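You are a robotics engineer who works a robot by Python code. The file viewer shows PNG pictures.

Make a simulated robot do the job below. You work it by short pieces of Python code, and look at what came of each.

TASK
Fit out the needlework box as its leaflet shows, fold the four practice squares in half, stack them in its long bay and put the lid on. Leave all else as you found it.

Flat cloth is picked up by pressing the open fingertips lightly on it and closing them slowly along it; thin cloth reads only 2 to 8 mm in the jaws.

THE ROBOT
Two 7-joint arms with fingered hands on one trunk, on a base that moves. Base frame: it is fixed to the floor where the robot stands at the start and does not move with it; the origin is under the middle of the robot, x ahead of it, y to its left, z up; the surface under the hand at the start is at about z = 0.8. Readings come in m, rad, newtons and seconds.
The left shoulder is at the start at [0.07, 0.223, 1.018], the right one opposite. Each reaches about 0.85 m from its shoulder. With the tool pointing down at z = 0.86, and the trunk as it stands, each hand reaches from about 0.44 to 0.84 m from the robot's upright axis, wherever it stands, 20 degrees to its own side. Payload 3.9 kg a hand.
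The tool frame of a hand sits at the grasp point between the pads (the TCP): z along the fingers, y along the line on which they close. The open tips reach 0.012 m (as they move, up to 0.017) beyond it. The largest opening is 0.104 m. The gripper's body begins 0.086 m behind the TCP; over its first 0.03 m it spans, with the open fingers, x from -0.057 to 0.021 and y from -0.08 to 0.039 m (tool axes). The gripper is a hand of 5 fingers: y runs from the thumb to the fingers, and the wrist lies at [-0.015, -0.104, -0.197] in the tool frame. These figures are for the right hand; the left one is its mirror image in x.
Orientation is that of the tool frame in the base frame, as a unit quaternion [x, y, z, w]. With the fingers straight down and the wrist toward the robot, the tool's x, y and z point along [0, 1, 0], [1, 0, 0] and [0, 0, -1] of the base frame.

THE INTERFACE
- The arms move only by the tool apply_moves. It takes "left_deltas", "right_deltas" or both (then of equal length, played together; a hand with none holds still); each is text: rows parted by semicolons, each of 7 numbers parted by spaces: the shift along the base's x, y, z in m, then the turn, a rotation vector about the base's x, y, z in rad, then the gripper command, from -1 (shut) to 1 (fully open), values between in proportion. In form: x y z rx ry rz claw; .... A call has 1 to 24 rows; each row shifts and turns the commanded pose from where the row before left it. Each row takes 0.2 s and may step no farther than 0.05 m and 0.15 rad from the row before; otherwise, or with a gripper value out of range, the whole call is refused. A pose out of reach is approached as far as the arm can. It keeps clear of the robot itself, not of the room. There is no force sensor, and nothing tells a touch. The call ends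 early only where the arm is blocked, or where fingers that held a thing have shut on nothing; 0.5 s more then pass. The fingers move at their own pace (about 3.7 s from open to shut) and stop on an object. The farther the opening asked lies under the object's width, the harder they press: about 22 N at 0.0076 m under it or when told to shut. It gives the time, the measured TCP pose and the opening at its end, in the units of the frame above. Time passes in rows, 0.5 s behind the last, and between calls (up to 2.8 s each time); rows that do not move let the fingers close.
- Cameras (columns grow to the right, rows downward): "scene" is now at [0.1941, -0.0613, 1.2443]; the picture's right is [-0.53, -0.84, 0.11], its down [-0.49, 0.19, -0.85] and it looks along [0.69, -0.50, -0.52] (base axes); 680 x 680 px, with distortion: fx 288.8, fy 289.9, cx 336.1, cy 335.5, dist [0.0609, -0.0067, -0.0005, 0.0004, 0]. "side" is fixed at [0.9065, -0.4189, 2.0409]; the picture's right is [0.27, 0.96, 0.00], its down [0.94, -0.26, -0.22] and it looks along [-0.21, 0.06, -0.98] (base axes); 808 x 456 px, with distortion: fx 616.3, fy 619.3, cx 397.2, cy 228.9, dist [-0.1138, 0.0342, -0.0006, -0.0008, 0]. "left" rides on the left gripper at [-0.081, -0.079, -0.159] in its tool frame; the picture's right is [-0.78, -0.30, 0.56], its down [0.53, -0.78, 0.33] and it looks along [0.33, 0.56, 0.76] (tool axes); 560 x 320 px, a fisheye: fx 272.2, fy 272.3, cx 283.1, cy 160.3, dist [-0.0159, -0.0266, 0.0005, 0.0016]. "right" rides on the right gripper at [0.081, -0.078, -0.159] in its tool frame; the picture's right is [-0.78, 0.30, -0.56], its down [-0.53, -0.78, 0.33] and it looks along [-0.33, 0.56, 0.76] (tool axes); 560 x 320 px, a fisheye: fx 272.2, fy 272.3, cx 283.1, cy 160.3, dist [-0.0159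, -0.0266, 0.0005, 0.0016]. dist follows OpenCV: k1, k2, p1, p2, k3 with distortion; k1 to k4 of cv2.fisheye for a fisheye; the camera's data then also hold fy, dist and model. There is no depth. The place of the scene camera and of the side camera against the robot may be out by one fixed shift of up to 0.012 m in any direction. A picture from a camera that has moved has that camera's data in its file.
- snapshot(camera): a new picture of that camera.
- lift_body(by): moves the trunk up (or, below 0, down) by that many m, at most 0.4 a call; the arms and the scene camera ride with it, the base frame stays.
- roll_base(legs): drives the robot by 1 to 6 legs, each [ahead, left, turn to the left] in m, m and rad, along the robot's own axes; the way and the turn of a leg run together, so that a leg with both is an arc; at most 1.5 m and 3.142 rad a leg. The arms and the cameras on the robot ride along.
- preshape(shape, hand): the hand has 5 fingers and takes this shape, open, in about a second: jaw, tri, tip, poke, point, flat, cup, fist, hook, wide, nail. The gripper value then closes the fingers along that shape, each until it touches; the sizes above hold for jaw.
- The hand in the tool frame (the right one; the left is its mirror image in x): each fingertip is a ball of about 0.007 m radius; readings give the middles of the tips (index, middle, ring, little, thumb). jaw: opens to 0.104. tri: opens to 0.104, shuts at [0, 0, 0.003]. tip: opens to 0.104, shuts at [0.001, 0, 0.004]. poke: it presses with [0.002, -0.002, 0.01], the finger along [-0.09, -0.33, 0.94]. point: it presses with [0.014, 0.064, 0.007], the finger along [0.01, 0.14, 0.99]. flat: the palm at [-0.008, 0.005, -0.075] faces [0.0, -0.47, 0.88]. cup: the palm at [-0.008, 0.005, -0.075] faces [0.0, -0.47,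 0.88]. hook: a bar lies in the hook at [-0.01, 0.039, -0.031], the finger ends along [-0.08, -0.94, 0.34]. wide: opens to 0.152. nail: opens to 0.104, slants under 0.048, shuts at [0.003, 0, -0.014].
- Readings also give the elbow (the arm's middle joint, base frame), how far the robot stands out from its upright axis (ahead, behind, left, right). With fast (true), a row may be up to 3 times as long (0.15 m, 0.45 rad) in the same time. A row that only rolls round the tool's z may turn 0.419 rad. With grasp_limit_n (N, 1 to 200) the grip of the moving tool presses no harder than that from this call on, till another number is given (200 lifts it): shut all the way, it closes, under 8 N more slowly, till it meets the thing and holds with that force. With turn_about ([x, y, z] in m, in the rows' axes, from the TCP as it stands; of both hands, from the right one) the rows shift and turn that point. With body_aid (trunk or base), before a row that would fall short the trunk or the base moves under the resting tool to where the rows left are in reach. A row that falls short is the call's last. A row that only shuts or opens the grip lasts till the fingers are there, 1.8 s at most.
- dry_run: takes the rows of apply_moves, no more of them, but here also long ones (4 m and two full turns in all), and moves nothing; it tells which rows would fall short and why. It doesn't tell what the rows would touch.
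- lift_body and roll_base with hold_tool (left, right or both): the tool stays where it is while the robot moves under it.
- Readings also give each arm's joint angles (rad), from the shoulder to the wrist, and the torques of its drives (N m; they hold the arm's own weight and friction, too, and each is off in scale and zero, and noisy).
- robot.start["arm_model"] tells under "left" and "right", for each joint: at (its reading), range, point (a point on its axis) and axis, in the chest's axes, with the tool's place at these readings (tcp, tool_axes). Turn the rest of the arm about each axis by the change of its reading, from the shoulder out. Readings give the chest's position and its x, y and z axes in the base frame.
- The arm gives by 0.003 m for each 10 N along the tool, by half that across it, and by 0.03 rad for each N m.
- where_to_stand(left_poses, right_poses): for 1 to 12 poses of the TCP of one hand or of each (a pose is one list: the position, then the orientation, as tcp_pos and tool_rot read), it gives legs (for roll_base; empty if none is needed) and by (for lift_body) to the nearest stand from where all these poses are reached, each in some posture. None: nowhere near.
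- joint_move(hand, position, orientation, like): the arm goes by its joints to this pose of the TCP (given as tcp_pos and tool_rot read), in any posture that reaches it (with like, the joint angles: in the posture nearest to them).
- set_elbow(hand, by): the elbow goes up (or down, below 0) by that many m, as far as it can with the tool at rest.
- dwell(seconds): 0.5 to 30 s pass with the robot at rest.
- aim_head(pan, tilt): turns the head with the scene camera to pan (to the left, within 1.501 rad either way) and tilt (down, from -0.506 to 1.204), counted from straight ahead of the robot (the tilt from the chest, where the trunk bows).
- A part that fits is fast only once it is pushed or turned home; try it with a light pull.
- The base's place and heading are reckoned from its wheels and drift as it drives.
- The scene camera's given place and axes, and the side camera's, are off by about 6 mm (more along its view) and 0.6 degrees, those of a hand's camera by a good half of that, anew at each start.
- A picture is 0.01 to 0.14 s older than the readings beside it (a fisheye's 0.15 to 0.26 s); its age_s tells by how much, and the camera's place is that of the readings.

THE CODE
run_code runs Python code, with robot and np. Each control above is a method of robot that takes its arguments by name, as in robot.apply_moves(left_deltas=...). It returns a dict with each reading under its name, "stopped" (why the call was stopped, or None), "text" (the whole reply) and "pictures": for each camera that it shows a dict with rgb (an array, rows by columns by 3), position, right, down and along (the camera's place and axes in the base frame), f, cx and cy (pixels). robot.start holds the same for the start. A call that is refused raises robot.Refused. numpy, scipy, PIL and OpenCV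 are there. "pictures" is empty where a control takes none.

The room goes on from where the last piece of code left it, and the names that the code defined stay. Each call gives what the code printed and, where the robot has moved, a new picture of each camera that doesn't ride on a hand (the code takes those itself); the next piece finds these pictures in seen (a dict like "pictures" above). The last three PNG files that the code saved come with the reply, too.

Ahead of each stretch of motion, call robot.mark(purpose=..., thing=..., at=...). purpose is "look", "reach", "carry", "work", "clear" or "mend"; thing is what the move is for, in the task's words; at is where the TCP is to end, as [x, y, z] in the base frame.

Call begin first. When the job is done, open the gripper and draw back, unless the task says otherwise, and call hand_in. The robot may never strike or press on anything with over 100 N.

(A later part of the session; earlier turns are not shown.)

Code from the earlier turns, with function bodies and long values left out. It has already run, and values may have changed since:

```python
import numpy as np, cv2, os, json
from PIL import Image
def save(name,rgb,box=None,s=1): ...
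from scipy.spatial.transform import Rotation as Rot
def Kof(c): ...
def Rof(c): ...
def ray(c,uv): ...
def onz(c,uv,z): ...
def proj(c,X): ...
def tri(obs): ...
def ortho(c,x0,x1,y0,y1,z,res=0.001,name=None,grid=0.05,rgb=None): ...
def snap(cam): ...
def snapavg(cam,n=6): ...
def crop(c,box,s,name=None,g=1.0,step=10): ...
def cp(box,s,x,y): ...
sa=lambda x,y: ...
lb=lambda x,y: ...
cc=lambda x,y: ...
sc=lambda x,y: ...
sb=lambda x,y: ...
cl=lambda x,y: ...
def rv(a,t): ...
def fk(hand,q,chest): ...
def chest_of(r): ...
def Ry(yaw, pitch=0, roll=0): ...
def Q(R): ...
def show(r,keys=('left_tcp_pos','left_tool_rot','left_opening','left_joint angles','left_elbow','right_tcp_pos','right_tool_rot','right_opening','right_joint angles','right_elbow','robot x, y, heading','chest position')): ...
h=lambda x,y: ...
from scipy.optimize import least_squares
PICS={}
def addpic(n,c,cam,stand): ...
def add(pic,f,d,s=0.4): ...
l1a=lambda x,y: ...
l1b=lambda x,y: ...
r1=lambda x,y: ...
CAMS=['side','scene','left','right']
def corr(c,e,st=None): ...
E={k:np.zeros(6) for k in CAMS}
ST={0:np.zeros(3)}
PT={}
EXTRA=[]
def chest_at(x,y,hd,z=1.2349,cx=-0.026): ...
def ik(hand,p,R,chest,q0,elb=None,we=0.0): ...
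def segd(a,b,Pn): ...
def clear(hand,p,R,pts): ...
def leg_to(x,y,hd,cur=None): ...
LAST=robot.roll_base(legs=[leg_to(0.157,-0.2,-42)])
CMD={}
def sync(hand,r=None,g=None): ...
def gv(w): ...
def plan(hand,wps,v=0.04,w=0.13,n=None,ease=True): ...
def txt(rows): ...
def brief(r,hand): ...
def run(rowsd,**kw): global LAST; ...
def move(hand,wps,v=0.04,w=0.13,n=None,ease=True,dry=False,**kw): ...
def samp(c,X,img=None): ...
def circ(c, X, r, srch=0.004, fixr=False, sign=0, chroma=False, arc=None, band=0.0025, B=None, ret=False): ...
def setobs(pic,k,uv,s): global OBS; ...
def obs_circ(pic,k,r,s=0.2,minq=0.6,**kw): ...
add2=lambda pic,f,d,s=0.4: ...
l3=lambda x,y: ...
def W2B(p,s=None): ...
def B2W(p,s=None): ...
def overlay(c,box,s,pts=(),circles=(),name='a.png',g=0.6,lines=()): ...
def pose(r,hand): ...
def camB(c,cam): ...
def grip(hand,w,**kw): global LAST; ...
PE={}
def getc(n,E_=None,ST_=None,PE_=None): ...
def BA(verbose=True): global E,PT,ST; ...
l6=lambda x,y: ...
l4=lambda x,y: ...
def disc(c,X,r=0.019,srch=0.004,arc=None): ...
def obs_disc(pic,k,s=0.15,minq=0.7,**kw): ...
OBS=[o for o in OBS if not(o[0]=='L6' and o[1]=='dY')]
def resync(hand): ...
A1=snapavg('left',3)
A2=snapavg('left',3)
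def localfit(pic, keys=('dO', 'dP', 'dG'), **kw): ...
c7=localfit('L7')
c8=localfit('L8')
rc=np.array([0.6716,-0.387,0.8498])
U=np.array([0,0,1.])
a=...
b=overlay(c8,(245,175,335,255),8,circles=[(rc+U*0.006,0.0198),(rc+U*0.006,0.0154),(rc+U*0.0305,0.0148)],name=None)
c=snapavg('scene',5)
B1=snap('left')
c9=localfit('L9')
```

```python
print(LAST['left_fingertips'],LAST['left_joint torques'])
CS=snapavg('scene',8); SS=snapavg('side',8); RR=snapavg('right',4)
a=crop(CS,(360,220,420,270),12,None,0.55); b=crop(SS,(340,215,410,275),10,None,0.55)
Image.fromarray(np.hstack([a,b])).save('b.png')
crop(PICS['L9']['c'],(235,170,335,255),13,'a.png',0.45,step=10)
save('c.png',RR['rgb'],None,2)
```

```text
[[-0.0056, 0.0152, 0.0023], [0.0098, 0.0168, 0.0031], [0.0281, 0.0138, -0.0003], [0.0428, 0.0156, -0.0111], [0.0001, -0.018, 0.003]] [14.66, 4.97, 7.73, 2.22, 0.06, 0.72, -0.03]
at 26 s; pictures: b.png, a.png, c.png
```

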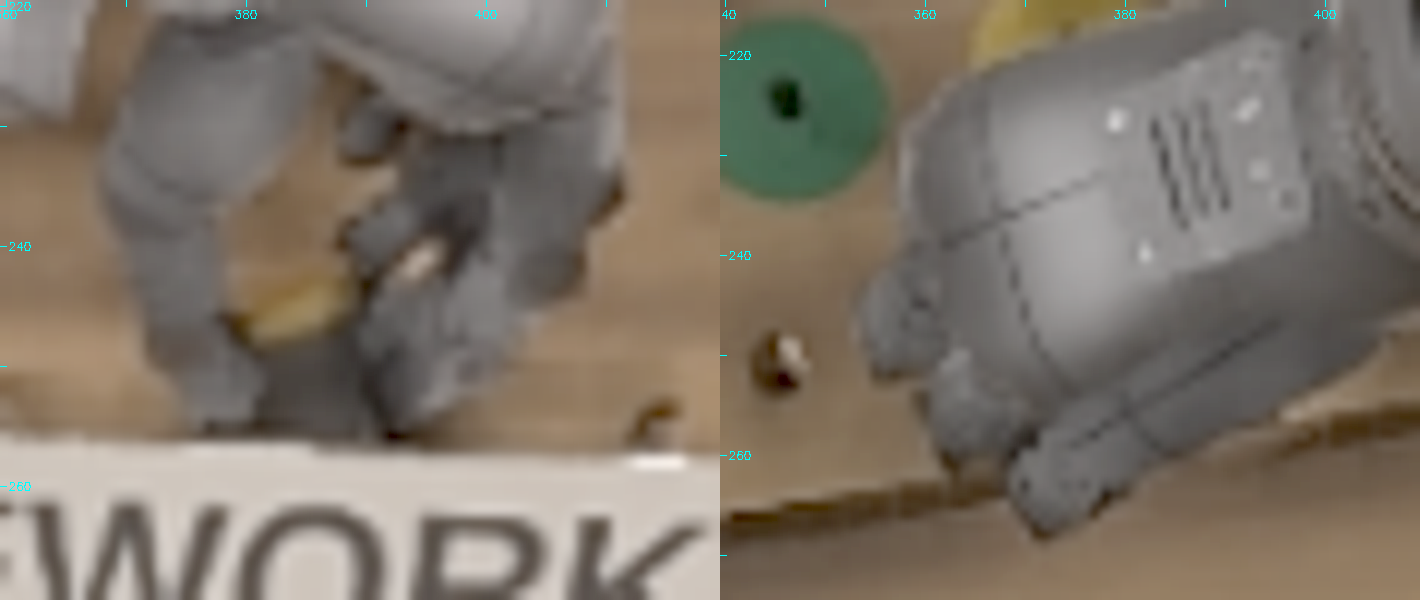

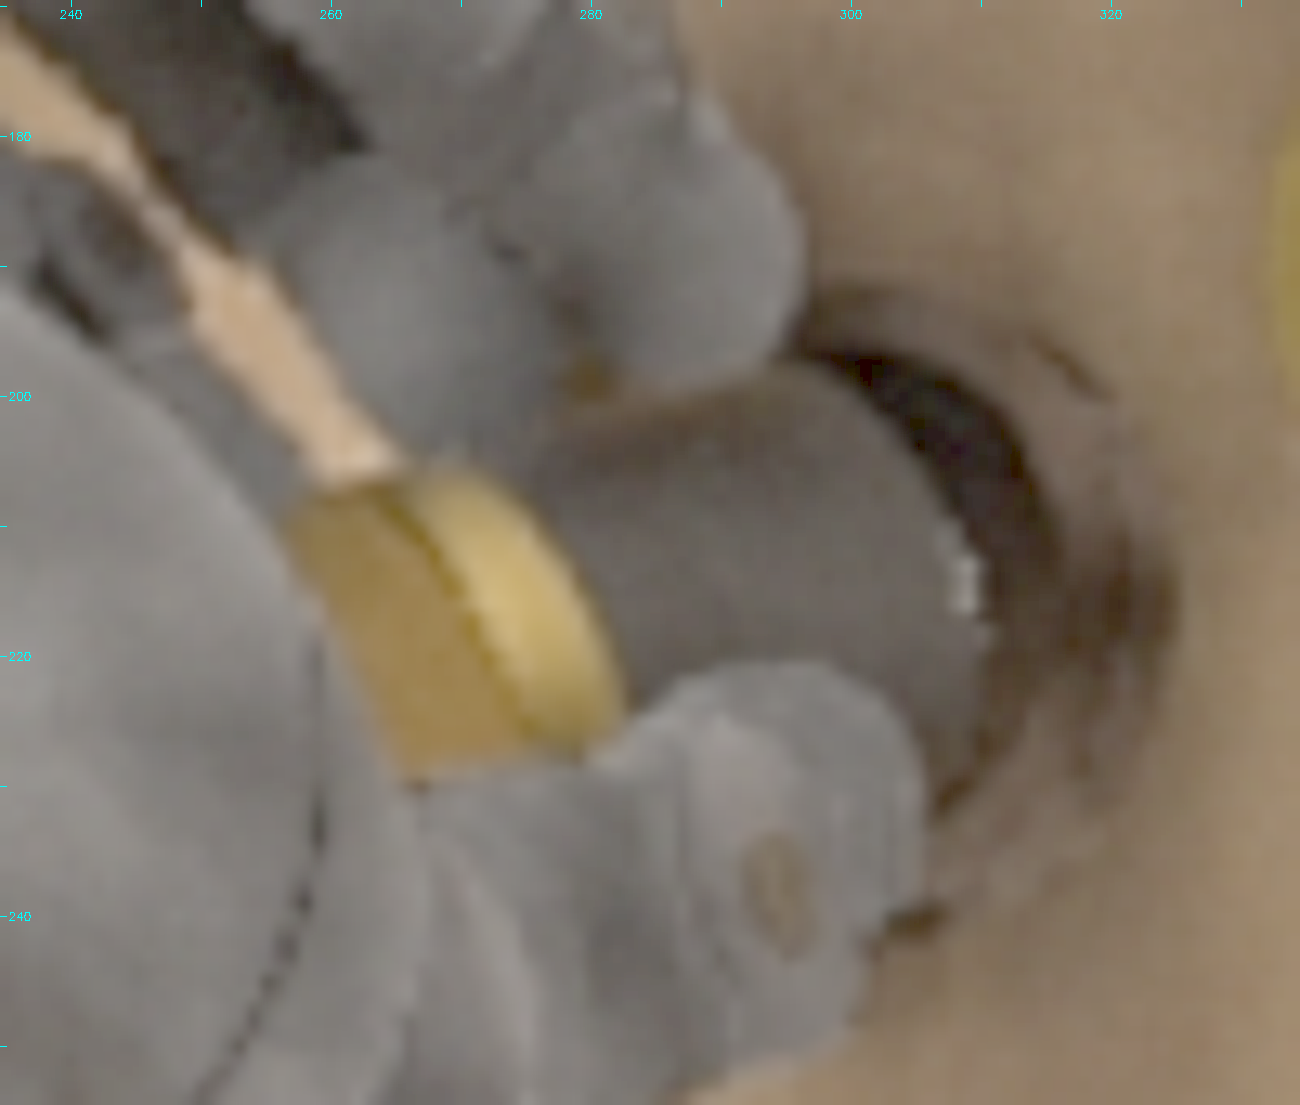

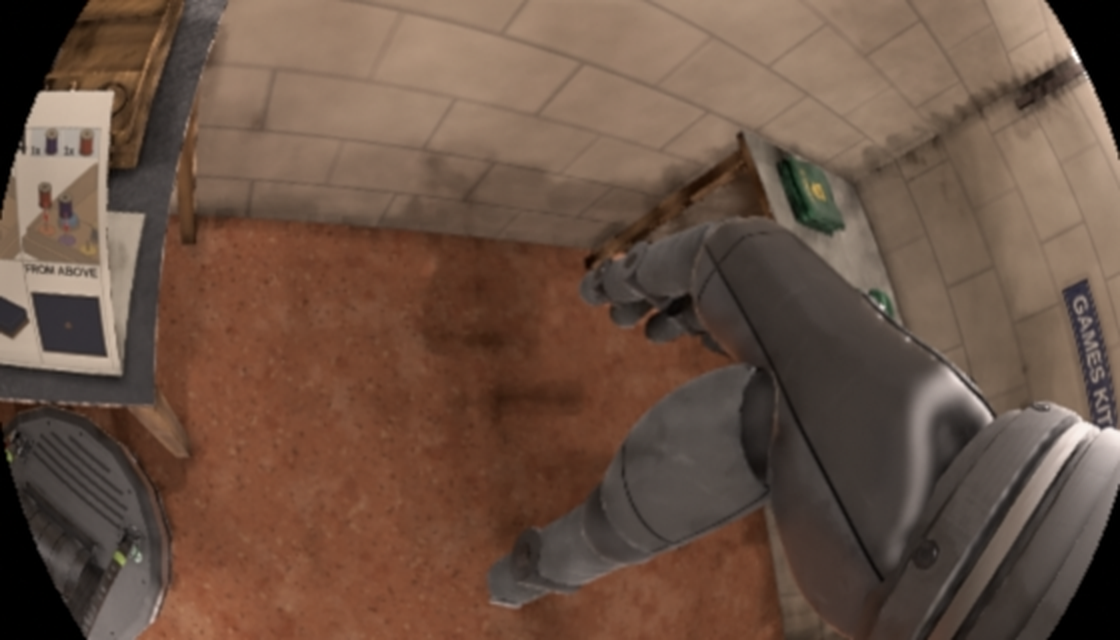

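```python
def basis(tx,ty): return Rot.from_rotvec([tx,ty,0]).as_matrix()
TH=np.radians(np.arange(0,360,2.))
def circpts(X,r,B): return np.array(X)+r*(np.cos(TH)[:,None]*B[:,0]+np.sin(TH)[:,None]*B[:,1])
def d2curve(uv,cv):
    a=cv; b=np.roll(cv,-1,0); d=b-a; out=[]
    for p in uv:
        t=np.clip(((p-a)*d).sum(1)/(d*d).sum(1),0,1); out.append(np.linalg.norm(p-a-t[:,None]*d,axis=1).min())
    return np.array(out)
def fitcyl(x0,sets,prior=None):
    def f(x):
        B=basis(x[3],x[4]); r=[]
        for c,h_,rad,uv in sets: r.append(d2curve(np.array(uv),proj(c,circpts(x[:3]+B[:,2]*h_,rad,B)))/0.5)
        if prior is not None: r.append((x-np.array(x0))/prior)
        return np.concatenate(r)
    s=least_squares(f,x0,x_scale=[.001,.001,.001,.03,.03],diff_step=1e-4); return s.x,np.sqrt((s.fun**2).mean())*0.5
addpic('C3',CS,'scene',1); cs3=getc('C3')
f9=lambda L:[cp((235,170),13,*p) for p in L]; fs=lambda L:[cp((360,220),12,*p) for p in L]
sets=[(c9,0.0245,0.0148,f9([(480,472),(520,503),(560,552),(595,615),(620,680),(627,715)])),
(c9,0.0303,0.0143,f9([(385,497),(430,545),(465,610),(495,675),(525,725),(330,487),(290,515)])),
(c9,0.0,0.014,f9([(815,365),(860,392),(905,445),(945,505),(980,580),(990,650),(982,730),(950,785)]))]
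for z0 in (0.855,0.862,0.87):
    x,e=fitcyl([0.672,-0.387,z0,-0.2,0.5],sets,np.array([.01,.01,.002,1,1])); B=basis(x[3],x[4]); print(x,e,'axis',B[:,2],np.degrees(np.arccos(B[2,2])),'lowest',circpts(x[:3],0.014,B)[:,2].min())
x,e=fitcyl([0.672,-0.387,0.862,-0.2,0.5],sets,np.array([.01,.01,.01,1,1])); B=basis(x[3],x[4]); print(x,e,B[:,2])
p,R=pose(LAST,'left'); tips=np.array([B2W(t) for t in np.array(LAST['left_fingertips'])@R.T+p])-[0.0014,0.0013,0]
for t in tips: d=t-x[:3]; print(t,'h %.4f rad %.4f'%(d@B[:,2],np.linalg.norm(d-(d@B[:,2])*B[:,2])))
cir=[(x[:3],0.014,B),(x[:3]+B[:,2]*0.0245,0.0148,B),(x[:3]+B[:,2]*0.0305,0.0148,B)]
a=overlay(c9,(235,170,335,255),7,circles=cir+[(t,0.007,Rof(c9).T) for t in tips],name=None); b=overlay(cs3,(360,215,420,265),11.9,circles=cir+[(t,0.007,Rof(cs3).T) for t in tips],name=None)
Image.fromarray(np.hstack([a,b[:a.shape[0]]])).save('a.png')
```

```text
[ 0.669  -0.3861  0.8604 -0.177   0.6182] 0.45056316899288495 axis [0.5764 0.165  0.8003] 36.84068155190682 lowest 0.8520329426567897
[ 0.6681 -0.3846  0.8634 -0.1862  0.5939] 0.2967285409308175 axis [0.5563 0.1744 0.8125] 35.658128916960855 lowest 0.8552874465593894
[ 0.6668 -0.3828  0.8675 -0.2009  0.5603] 0.3357336114559123 axis [0.5278 0.1892 0.828 ] 34.10339456138772 lowest 0.8596227851059353
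[ 0.6678 -0.3842  0.8643 -0.1892  0.5868] 0.2822025857743282 [0.5504 0.1774 0.8159]
[ 0.6628 -0.4016  0.8807] h 0.0075 rad 0.0232
[ 0.6781 -0.4036  0.8798] h 0.0149 rad 0.0224
[ 0.6965 -0.4011  0.8831] h 0.0282 rad 0.0259
[ 0.7112 -0.4032  0.8938] h 0.0446 rad 0.0336
[ 0.6693 -0.3686  0.8798] h 0.0162 rad 0.0149
at 26 s; pictures: a.png
```

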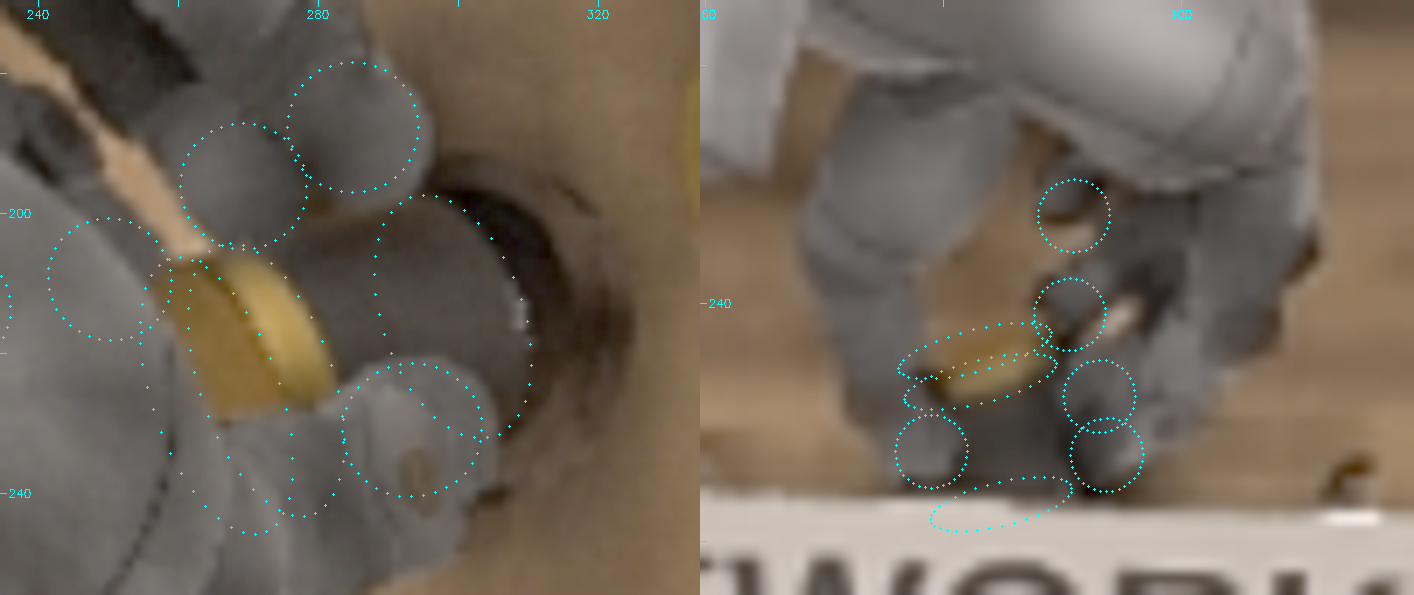

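```python
robot.mark(purpose='mend',thing='needle case',at=[0.663,-0.386,0.8825])
grip('left',0.038)
```

```text
left t27.3 stop None tcp [ 0.6634 -0.3859  0.8826] err mm [0.4 0.1 0.1] rot err deg [-0.22  0.35  0.05] open 0.0392 elb [0.612, 0.012, 1.113] q [ 0.96  0.9  -1.18  1.61  1.37 -0.84 -0.28]
   tips [[-0.0062, 0.0258, 0.004], [0.011, 0.0264, 0.0035], [0.0277, 0.0274, -0.0006], [0.0433, 0.0297, -0.0118], [0.0002, -0.027, 0.0036]]
at 27 s; pictures: scene, side
```

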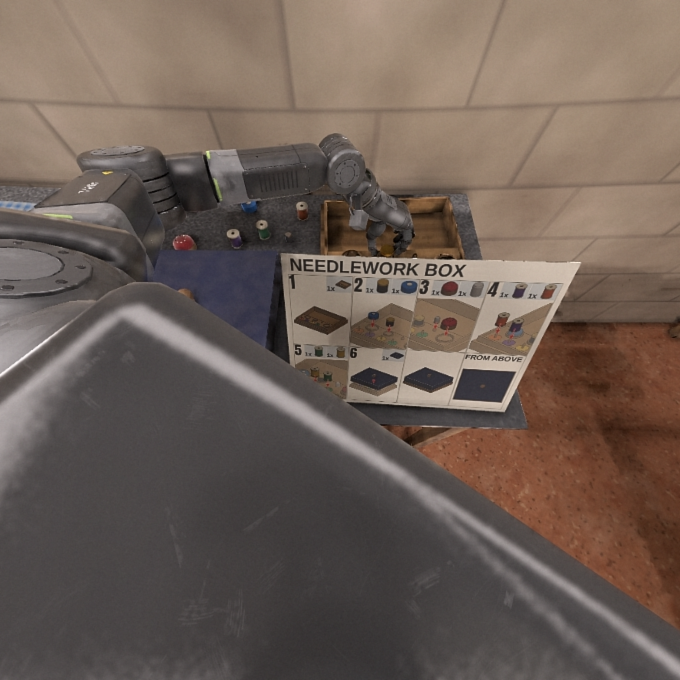

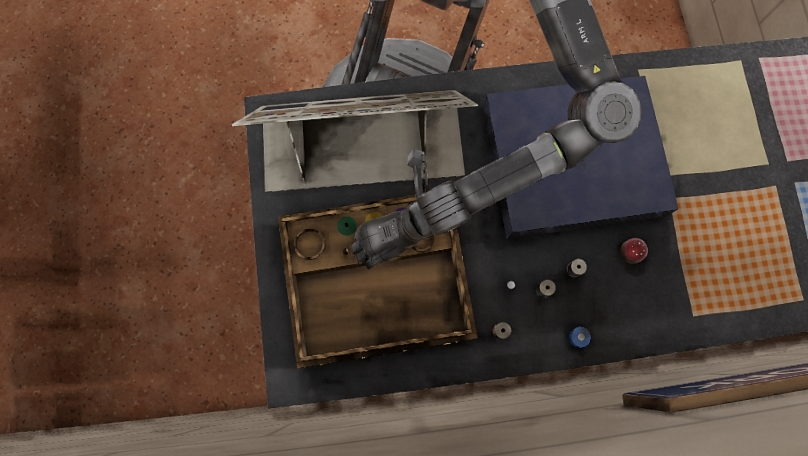

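```python
addpic('L10',snapavg('left',6),'left',1); c10=localfit('L10')
a=overlay(c10,(235,170,335,255),7,circles=[(rc+U*0.006,0.0198),(rc+U*0.0305,0.0148)],name=None,g=0.5)
b=crop(snapavg('scene',6),(360,215,420,265),11.9,None,0.55)
Image.fromarray(np.hstack([a,b[:a.shape[0]]])).save('a.png')
crop(c10,(235,170,335,255),13,'b.png',0.45,step=10)
```

```text
L10 [('dP', array([0.9, 1.3])), ('dG', array([1. , 0.9]))] [ 0.51 -1.19  0.95  0.53  0.23 -0.02]
at 27 s; pictures: a.png, b.png
```

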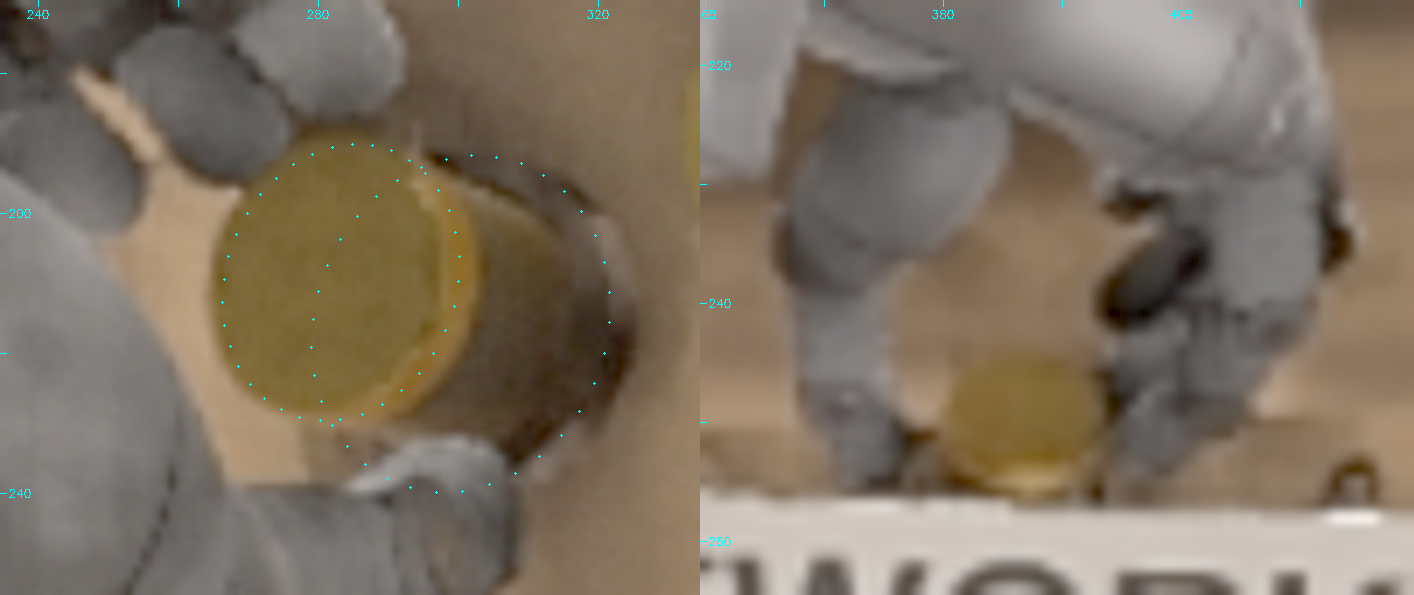

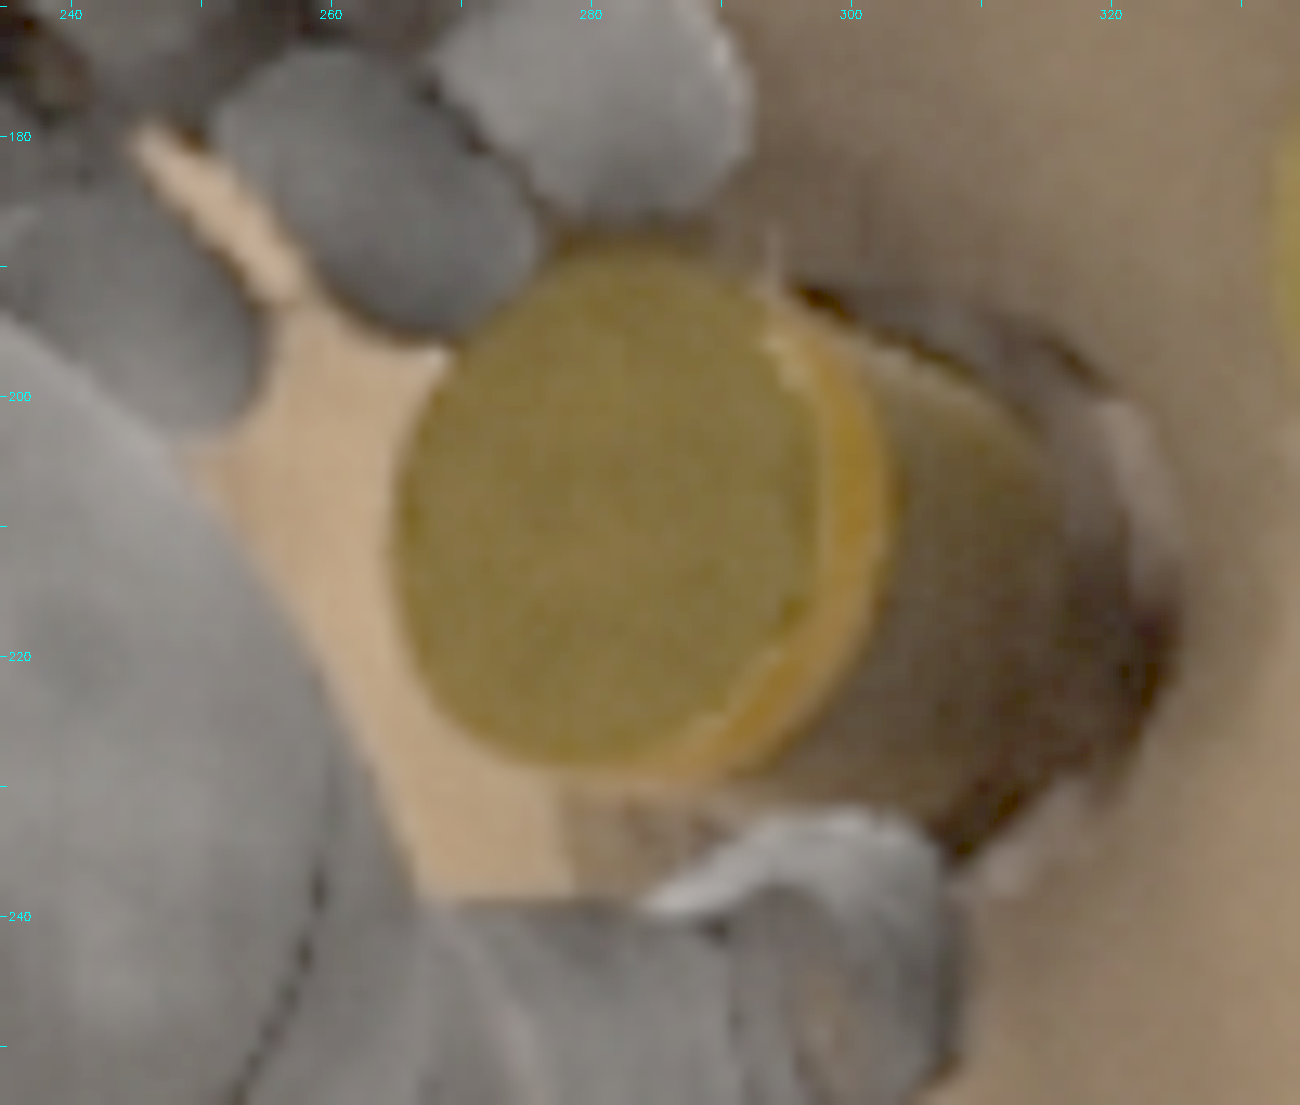

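```python
import inspect
PSIG={'L3':0.002,'L4':0.002,'L5':0.002,'L6':0.002,'L7':0.002}
def BA(verbose=True):
    global E,ST,PT
    names=sorted({o[1] for o in OBS}); names=[n for n in names if len({o[0] for o in OBS if o[1]==n})>=2]
    for p in PICS.values(): ST.setdefault(p['stand'],np.zeros(3))
    sts=[s for s in sorted(ST) if s!=0]
    for n in names:
        if n not in PT: PT[n]=tri([(getc(o[0]),o[2]) for o in OBS if o[1]==n])[0]
    ix={n:i for i,n in enumerate(names)}; G={}
    for o in OBS:
        if o[1] in ix: G.setdefault(o[0],[]).append(o)
    G={k:(np.array([ix[o[1]] for o in v]),np.array([o[2] for o in v]),np.array([o[3] for o in v]),[o[1] for o in v]) for k,v in G.items()}
    pes=[k for k in G if PICS[k]['cam']!='side']; n1=24+3*len(sts); n2=n1+6*len(pes)
    psig=np.concatenate([[PSIG.get(k,.0005)]*3+[.0015]*3 for k in pes])
    x0=np.concatenate([E[k] for k in CAMS]+[ST[s] for s in sts]+[PE.get(k,np.zeros(6)) for k in pes]+[PT[n] for n in names])
    def un(x):
        E_={k:x[6*i:6*i+6] for i,k in enumerate(CAMS)}; ST_={0:np.zeros(3)}; ST_.update({s:x[24+3*i:27+3*i] for i,s in enumerate(sts)})
        return E_,ST_,{k:x[n1+6*i:n1+6*i+6] for i,k in enumerate(pes)},x[n2:].reshape(-1,3)
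    cache={}
    def f(x):
        E_,ST_,PE_,X=un(x); r=[]
        for k,(i,uv,s,_) in G.items():
            key=np.concatenate([E_[PICS[k]['cam']],ST_[PICS[k]['stand']],PE_.get(k,[]),X[i].ravel()]).tobytes()
            if (k,key) not in cache: cache[(k,key)]=((proj(getc(k,E_,ST_,PE_),X[i])-uv)/s[:,None]).ravel()
            r.append(cache[(k,key)])
        for k in CAMS: r.append(E_[k]/(np.array([.008]*3+[.007]*3) if k in('side','scene') else np.array([.002]*3+[.004]*3)))
        for s in sts: r.append(ST_[s]/np.array([.02,.02,.03]))
        r.append(x[n1:n2]/psig)
        D={n:X[i] for n,i in ix.items()}
        for grp in (['yel','org','grn','pur'],['dO','dP','dY','dG','deckL','deckR'],['pO','pP','pY','pG'],['bFL','bFR','bNL','bNR'],['rT','rC','rP']):
            z=np.array([D[g][2] for g in grp if g in D]); r.append((z-z.mean())/0.0002)
        for a in 'OPYG': r.append((D['p'+a][:2]-D['d'+a][:2])/0.0002)
        r.append((D['dO']-2*D['dP']+D['dY'])/0.0001); r.append((D['dP']-2*D['dY']+D['dG'])/0.0001)
        for fn in EXTRA: r.append(fn(D,E_))
        return np.concatenate(r)
    s=least_squares(f,x0,loss='soft_l1',x_scale=0.001,f_scale=1.5,max_nfev=25)
    E_,ST_,PE_,X=un(s.x); E.update(E_); ST.update(ST_); PE.update(PE_); PT.update({n:X[i] for n,i in ix.items()})
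    if verbose:
        for k in CAMS: print(k,E[k][:3]*1000,np.degrees(E[k][3:]))
        print(ST)
        for k,(i,uv,sg,nn) in G.items():
            e=np.linalg.norm(proj(getc(k),X[i])-uv,axis=1); print(k,'rms %.2f'%np.sqrt((e**2).mean()),np.round(PE.get(k,np.zeros(6))*1000,1),[(n,round(float(v),1)) for n,v,g in zip(nn,e,sg) if v>2.5*g])
for pic in('L9','L10'):
    for k in('dO','dP','dG'): obs_disc(pic,k,srch=0.002)
BA(False); print(ST,E['left'])
p=CMD['left'][0]; t=W2B(PT['tape']); print(t)
wps=[(p+[0,0,0.04],),([0.76,-0.30,0.96],Ry(-65),gv(0.05)),([0.90,-0.12,0.93],Ry(-18),gv(0.058)),([t[0],t[1]-0.002,0.885],Ry(-3),gv(0.058))]
move('left',wps,dry=True)
robot.mark(purpose='clear',thing='needle case',at=(p+[0,0,0.04]).tolist())
robot.mark(purpose='reach',thing='tape measure',at=[t[0],t[1],0.815])
move('left',wps)
```

```text
L9 dP d mm [-0.  0.] r 0.0191 e 0.0001 q 1.00 
L9 dG d mm [ 0. -0.] r 0.0189 e 0.0001 q 0.96 
L10 dP d mm [0. 0.] r 0.0192 e 0.0001 q 1.00 
L10 dG d mm [ 0. -0.] r 0.0189 e 0.0001 q 0.96 
{0: array([0., 0., 0.]), 1: array([ 0.0034, -0.002 ,  0.0073])} [-0.001  -0.0005 -0.0016 -0.0001  0.004  -0.0016]
[ 0.947  -0.0554  0.8198]
16 every row is in reach
left fingertips at the last pose, as now bent (base frame): [[0.973, -0.065, 0.881], [0.974, -0.048, 0.881], [0.976, -0.031, 0.884], [0.979, -0.016, 0.896], [0.92, -0.056, 0.881]]
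left t31.0 stop None tcp [ 0.948  -0.0557  0.8838] err mm [ 1.   1.7 -1.2] rot err deg [-0.08 -0.08 -0.24] open 0.0568 elb [0.591, 0.111, 1.161] q [ 0.9   1.24 -1.12  1.13  1.01 -0.78  0.78]
at 31 s; pictures: scene, side
```

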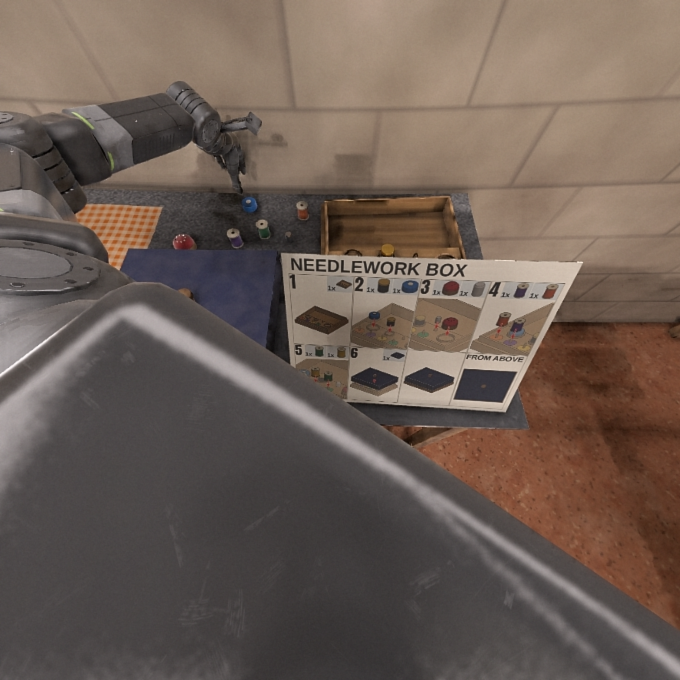

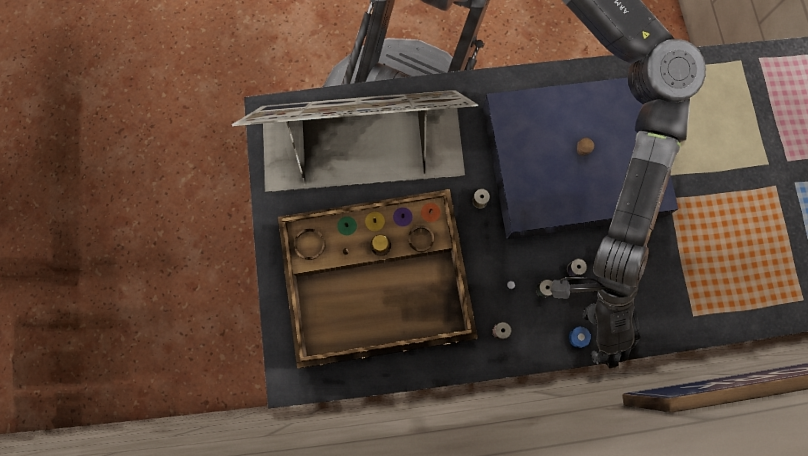

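```python
addpic('L11',snapavg('left',6),'left',1); c=getc('L11')
save('a.png',(255*(c['rgb']/255.)**0.7).astype(np.uint8),None,2.5)
overlay(c,(260,160,380,280),8,pts=[PT['tape']],circles=[(PT['tape'],0.0205),(PT['tape']-[0,0,0.019],0.0205)],name='b.png')
S2=snapavg('side',8); addpic('S2',S2,'side',0)
overlay(getc('S2'),(290,195,450,275),8,circles=[(rc+U*0.0305,0.0148)],name='c.png');
```

```text
at 31 s; pictures: a.png, b.png, c.png
```

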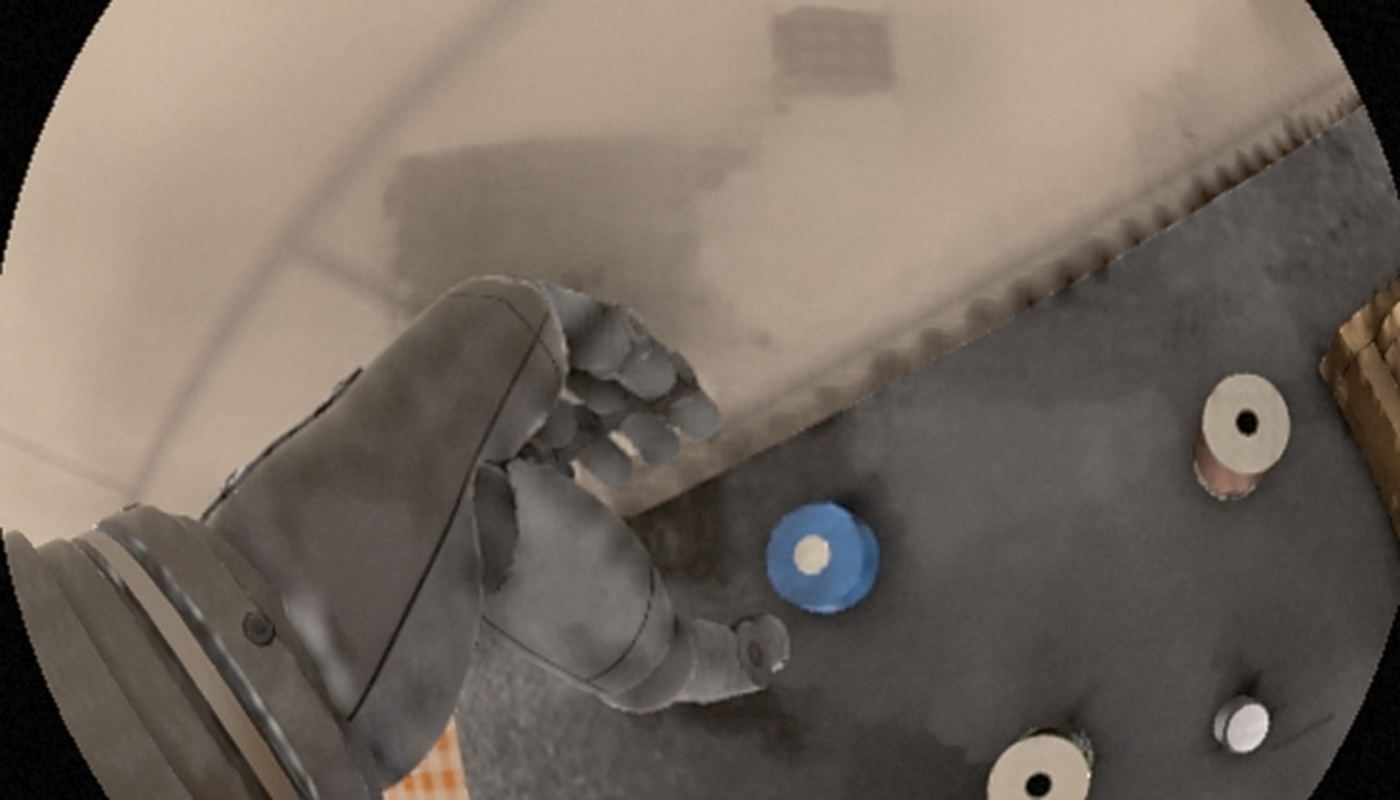

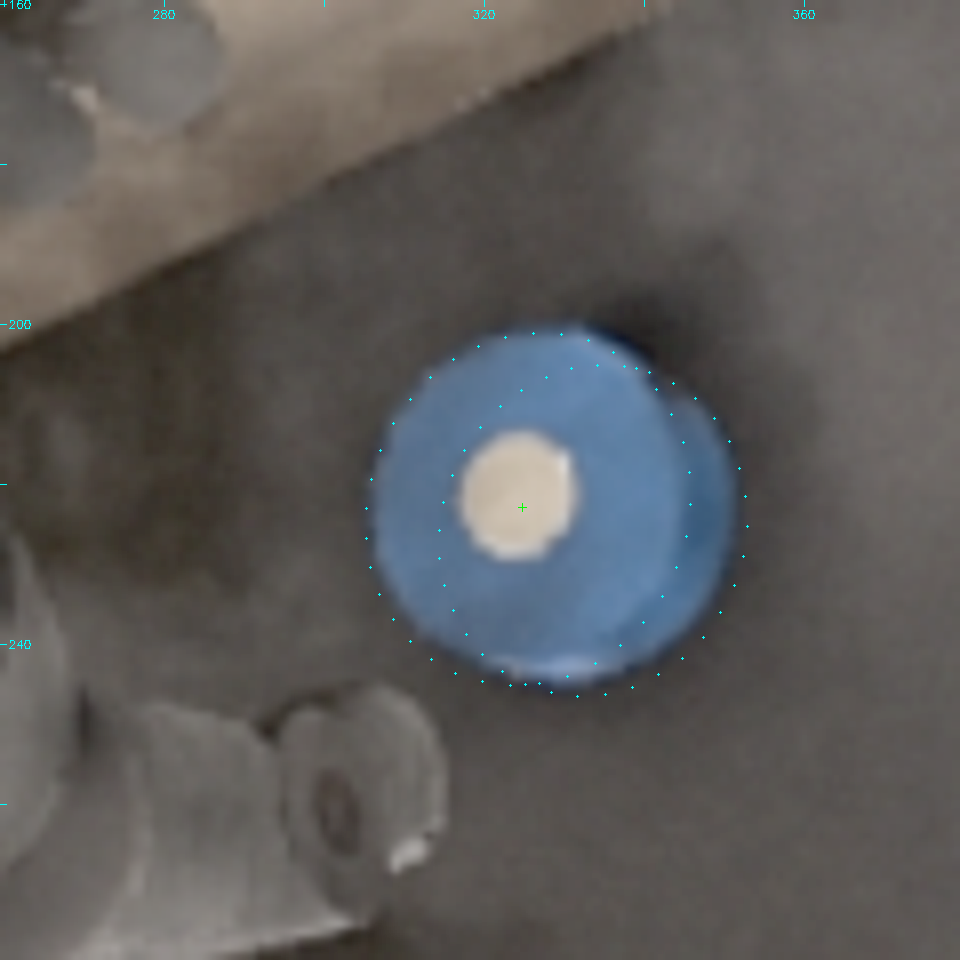

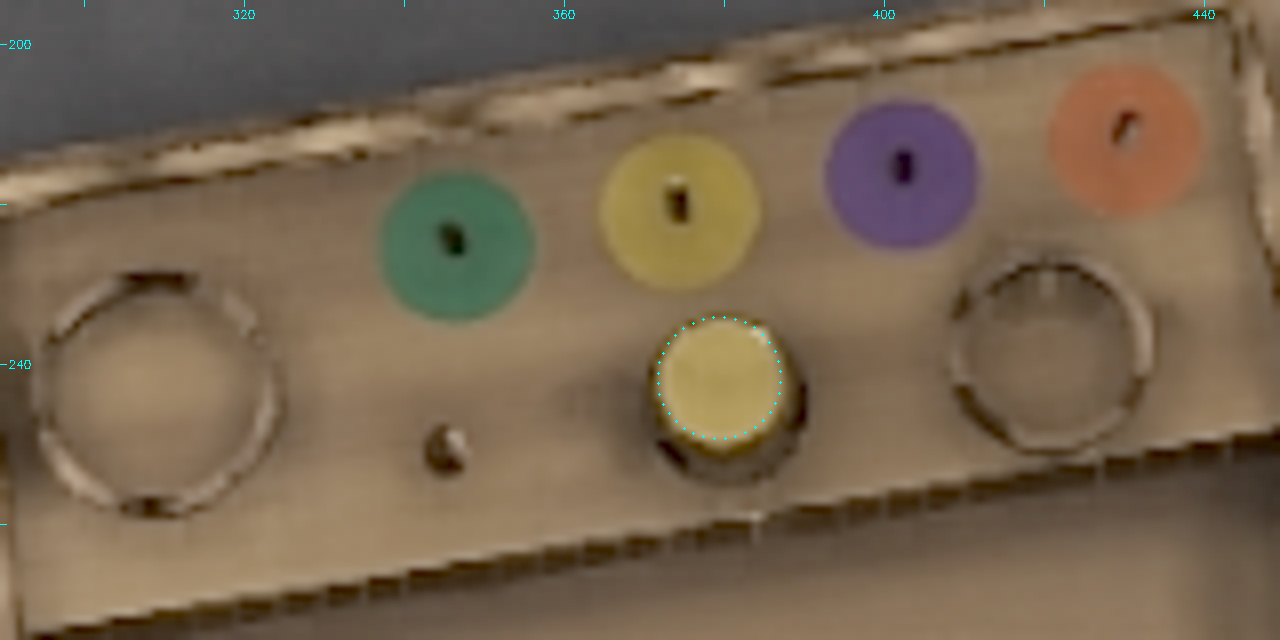

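```python
MOUNT={}
for h_ in('left','right'):
    c=robot.start['pictures'][h_]; p,R=pose(robot.start,h_); MOUNT[h_]=(R.T@(np.array(c['position'])-p),Rof(c)@R)
def restpose(c,hand='left'):
    t,M=MOUNT[hand]; R=Rof(c).T@M; return np.array(c['position'])-R@t,R
print(MOUNT['left'],restpose(PICS['L11']['c'])[0],CMD['left'][0])
obs_circ('L11','tape',0.0075,srch=0.003,sign=-1,s=0.2,band=0.0015); obs_circ('L11','org',0.0157,srch=0.004,sign=-1,s=0.2); obs_circ('L11','grn',0.004,srch=0.004,sign=1,s=0.3,band=0.0012,minq=0.5); obs_circ('L11','thim',0.0075,srch=0.004,sign=-1,s=0.3,band=0.0012)
BA(False); print(ST,E['left']*1000,PE['L11']*1000)
for k in('tape','org','grn','thim','dO','case'): print(k,PT[k])
def here(pic,Xw,hand='left'):
    # a world point as it stands in the robot's told frame, by this picture
    c=getc(pic); cb=camB(PICS[pic]['c'],hand); return cb['position']+Rof(cb).T@(Rof(c)@(np.array(Xw)-c['position']))
t=here('L11',PT['tape']); print(t,W2B(PT['tape']))
R=Ry(-3); g=t-R@np.array([0.001,0,0]); g[2]=t[2]-0.0035
robot.mark(purpose='reach',thing='tape measure',at=g.tolist())
move('left',[(g+[0,0,0.02],R),(g,R)],v=0.02)
grip('left',0.031)
```

```text
(array([-0.08  , -0.0791, -0.1582]), array([[-0.776 , -0.2966,  0.5566],
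       [ 0.5352, -0.7766,  0.3323],
       [ 0.3337,  0.5558,  0.7614]])) [ 0.9481 -0.0559  0.8837] [ 0.947  -0.0574  0.885 ]
L11 tape d mm [ 1.7 -0. ] r 0.0071 e 0.0002 q 1.00 
L11 org d mm [2.  1.5] r 0.0155 e 0.0001 q 1.00 
L11 thim d mm [3.2 0.6] r 0.0076 e 0.0000 q 1.00 
{0: array([0., 0., 0.]), 1: array([ 0.0022, -0.0027,  0.0071])} [-1.2246  0.6126 -1.6692 -0.531   4.7408 -1.8896] [-0.1016 -0.0429 -0.2862  0.0497  0.1083  0.1122]
tape [ 0.9509 -0.0516  0.8181]
org [ 0.8957 -0.2011  0.8369]
grn [ 0.8402 -0.0908  0.8368]
thim [ 0.8144 -0.1564  0.8198]
dO [ 0.6346 -0.2727  0.8494]
case [ 0.7564 -0.1765  0.8301]
[ 0.9484 -0.0542  0.8178] [ 0.9483 -0.0542  0.8181]
left t32.7 stop None tcp [ 0.9497 -0.0542  0.8139] err mm [ 1.4  1.  -0.4] rot err deg [-0.   -0.16 -0.32] open 0.0568 elb [0.595, 0.085, 1.131] q [ 0.83  1.13 -1.18  0.95  1.01 -0.62  0.78]
left t35.0 stop None tcp [ 0.9492 -0.0555  0.814 ] err mm [ 0.9 -0.3 -0.3] rot err deg [-0.01 -0.32 -0.24] open 0.0344 elb [0.595, 0.085, 1.131] q [ 0.83  1.13 -1.18  0.96  1.   -0.62  0.78]
   tips [[-0.0052, 0.0257, 0.0045], [0.0105, 0.0231, 0.0032], [0.0278, 0.0196, 0.0002], [0.0433, 0.0211, -0.0119], [0.0003, -0.0245, 0.003]]
at 35 s; pictures: scene, side
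```

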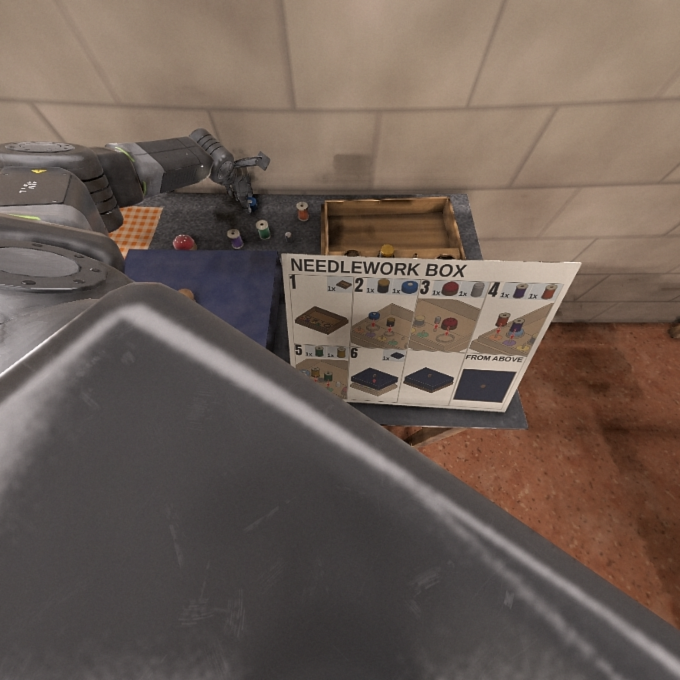

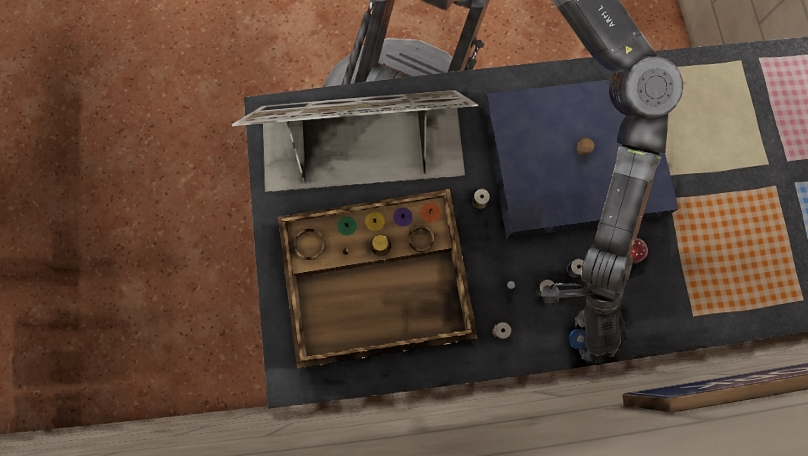

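```python
addpic('L12',snapavg('left',6),'left',1); c=camB(PICS['L12']['c'],'left'); p,R=restpose(PICS['L12']['c']); print(p)
tips=np.array(LAST['left_fingertips'])@R.T+p
C,rr,e,q=circ(c,t,0.0075,srch=0.004,sign=-1,band=0.0015); print(C,rr,e,q,'in tool',R.T@(C-p))
overlay(c,(230,160,340,260),10,circles=[(x,0.007,Rof(c).T) for x in tips]+[(C,0.0075),(C-[0,0,0.001],0.02),(C-[0,0,0.019],0.02)]);
```

```text
[ 0.9493 -0.0556  0.8138]
[ 0.9508 -0.0582  0.8178] 0.006934014876002784 0.00014320669613310634 0.9555555555555556 in tool [-0.0025  0.0017 -0.004 ]
at 35 s; pictures: a.png
```

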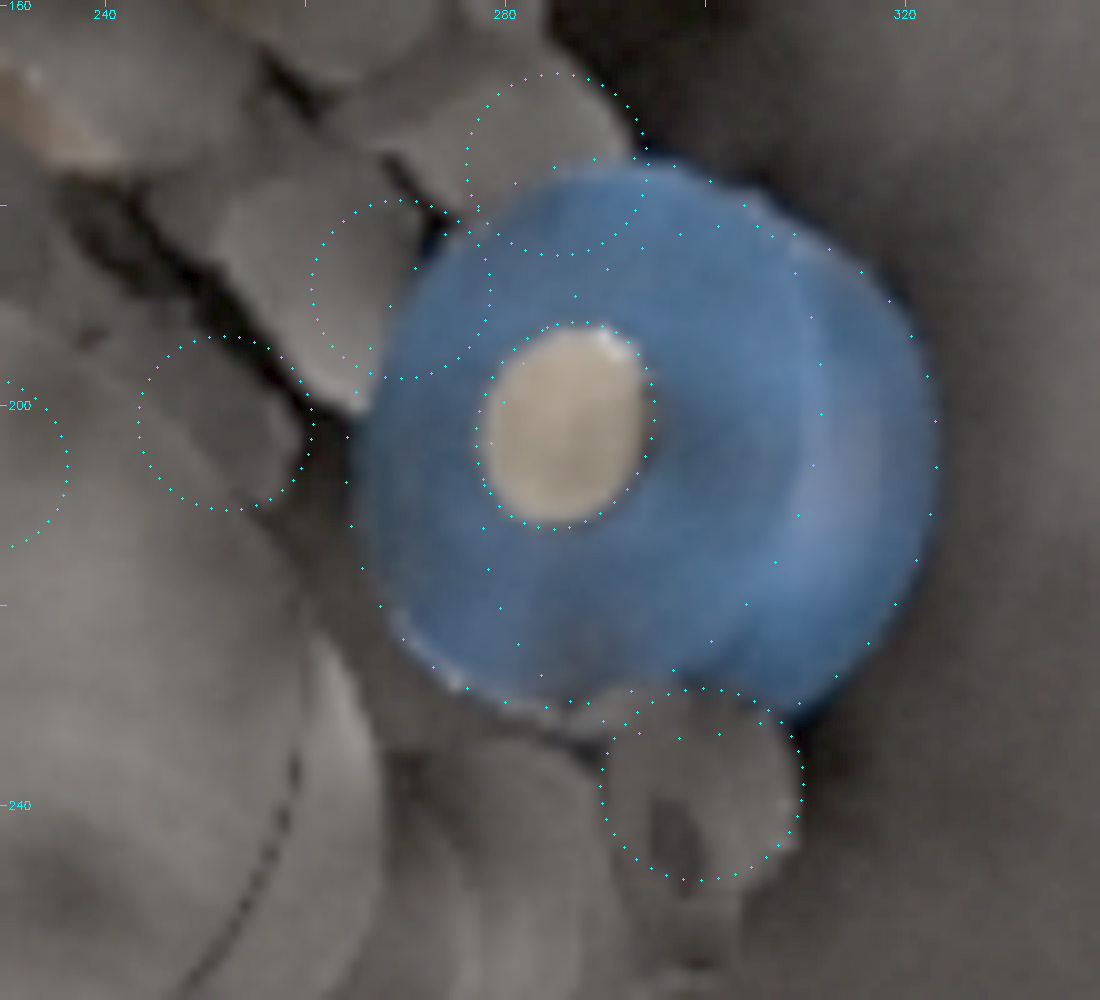

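```python
held=np.array([-0.0025,0.0017,0]); R=Ry(-75); g=W2B(PT['rT'])-R@held; p=CMD['left'][0]
robot.mark(purpose='carry',thing='tape measure',at=[g[0],g[1],0.864])
move('left',[(p+[-0.003,0,0.04],),([0.89,-0.10,0.905],Ry(-15)),([0.73,-0.27,0.91],Ry(-65)),([g[0],g[1],0.893],R)])
move('left',[([g[0],g[1],0.880],R)],v=0.008)
```

```text
left t38.4 stop None tcp [ 0.6787 -0.3059  0.8921] err mm [ 0.1 -1.2 -0.9] rot err deg [0.   0.   0.06] open 0.0292 elb [0.598, 0.089, 1.146] q [ 0.91  1.16 -1.2   1.84  1.17 -0.75  0.13]
left t39.3 stop None tcp [ 0.6787 -0.3055  0.8791] err mm [ 0.1 -0.8 -0.9] rot err deg [-0.01  0.11  0.06] open 0.0312 elb [0.597, 0.087, 1.141] q [ 0.88  1.15 -1.21  1.82  1.15 -0.73  0.13]
at 39 s; pictures: scene, side
```

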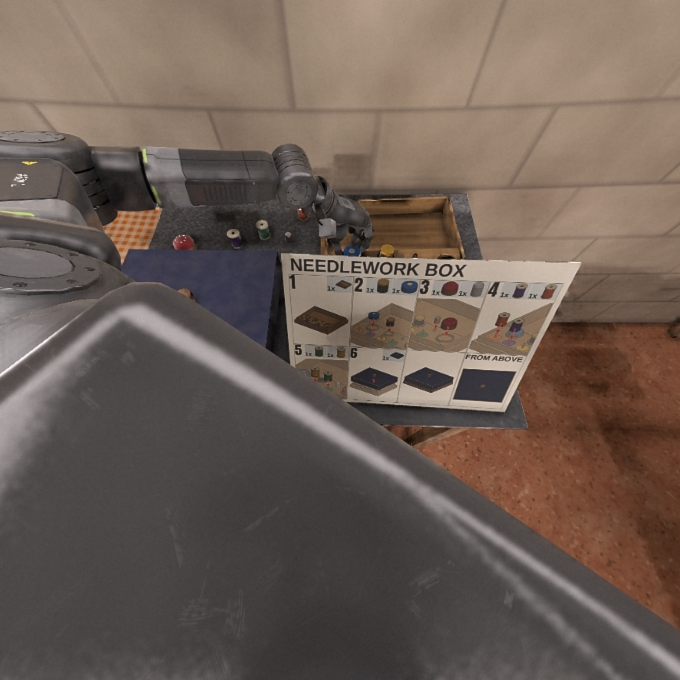

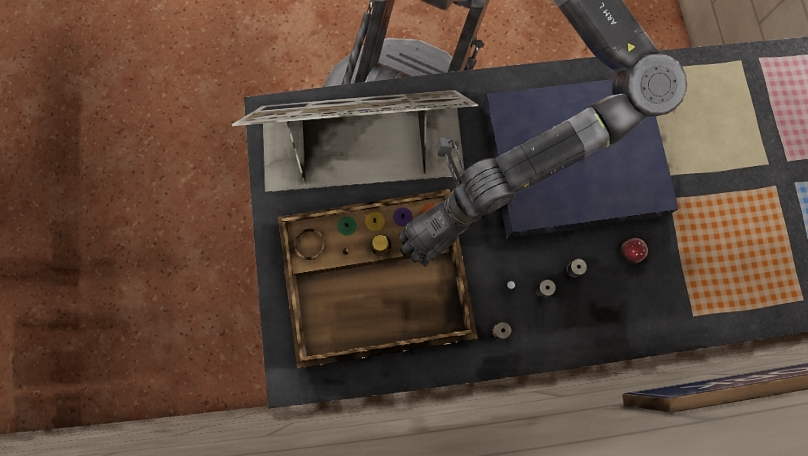

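```python
addpic('L13',snapavg('left',6),'left',1); c=localfit('L13'); p,R=restpose(PICS['L13']['c']); print(p)
pw=B2W(p); zt=PT['tape'][2]+p[2]-0.8138
C,rr,e,q=circ(c,np.r_[(pw+R@held)[:2],zt],0.007,srch=0.004,sign=-1,band=0.0015); print(C,rr,e,q,PT['rT'],PT['dO'])
rt=PT['rT'].copy(); rt[2]=PT['dO'][2]
overlay(c,(245,160,355,260),11,circles=[(C,0.007),(C-[0,0,0.019],0.02),(rt+U*0.005,0.0215),(rt+U*0.005,0.0258)]);
for n in('L6','L3'):
    overlay(getc(n),tuple(int(v) for v in np.r_[proj(getc(n),rt)-40,proj(getc(n),rt)+40]),10,circles=[(rt+U*0.005,0.0215),(rt+U*0.005,0.0258)],name=n+'.png')
```

```text
L13 [('dO', array([-0.7, -0.7])), ('dP', array([-0.6, -0.7])), ('dG', array([-0.5, -0.4]))] [-0.55  0.73 -0.32  0.14  0.02  0.63]
[ 0.6774 -0.3052  0.879 ]
[ 0.6796 -0.3042  0.8833] 0.006869856504445651 0.0001015551232949074 0.9888888888888889 [ 0.681  -0.3062  0.8528] [ 0.6346 -0.2727  0.8494]
at 39 s; pictures: a.png, L6.png, L3.png
```

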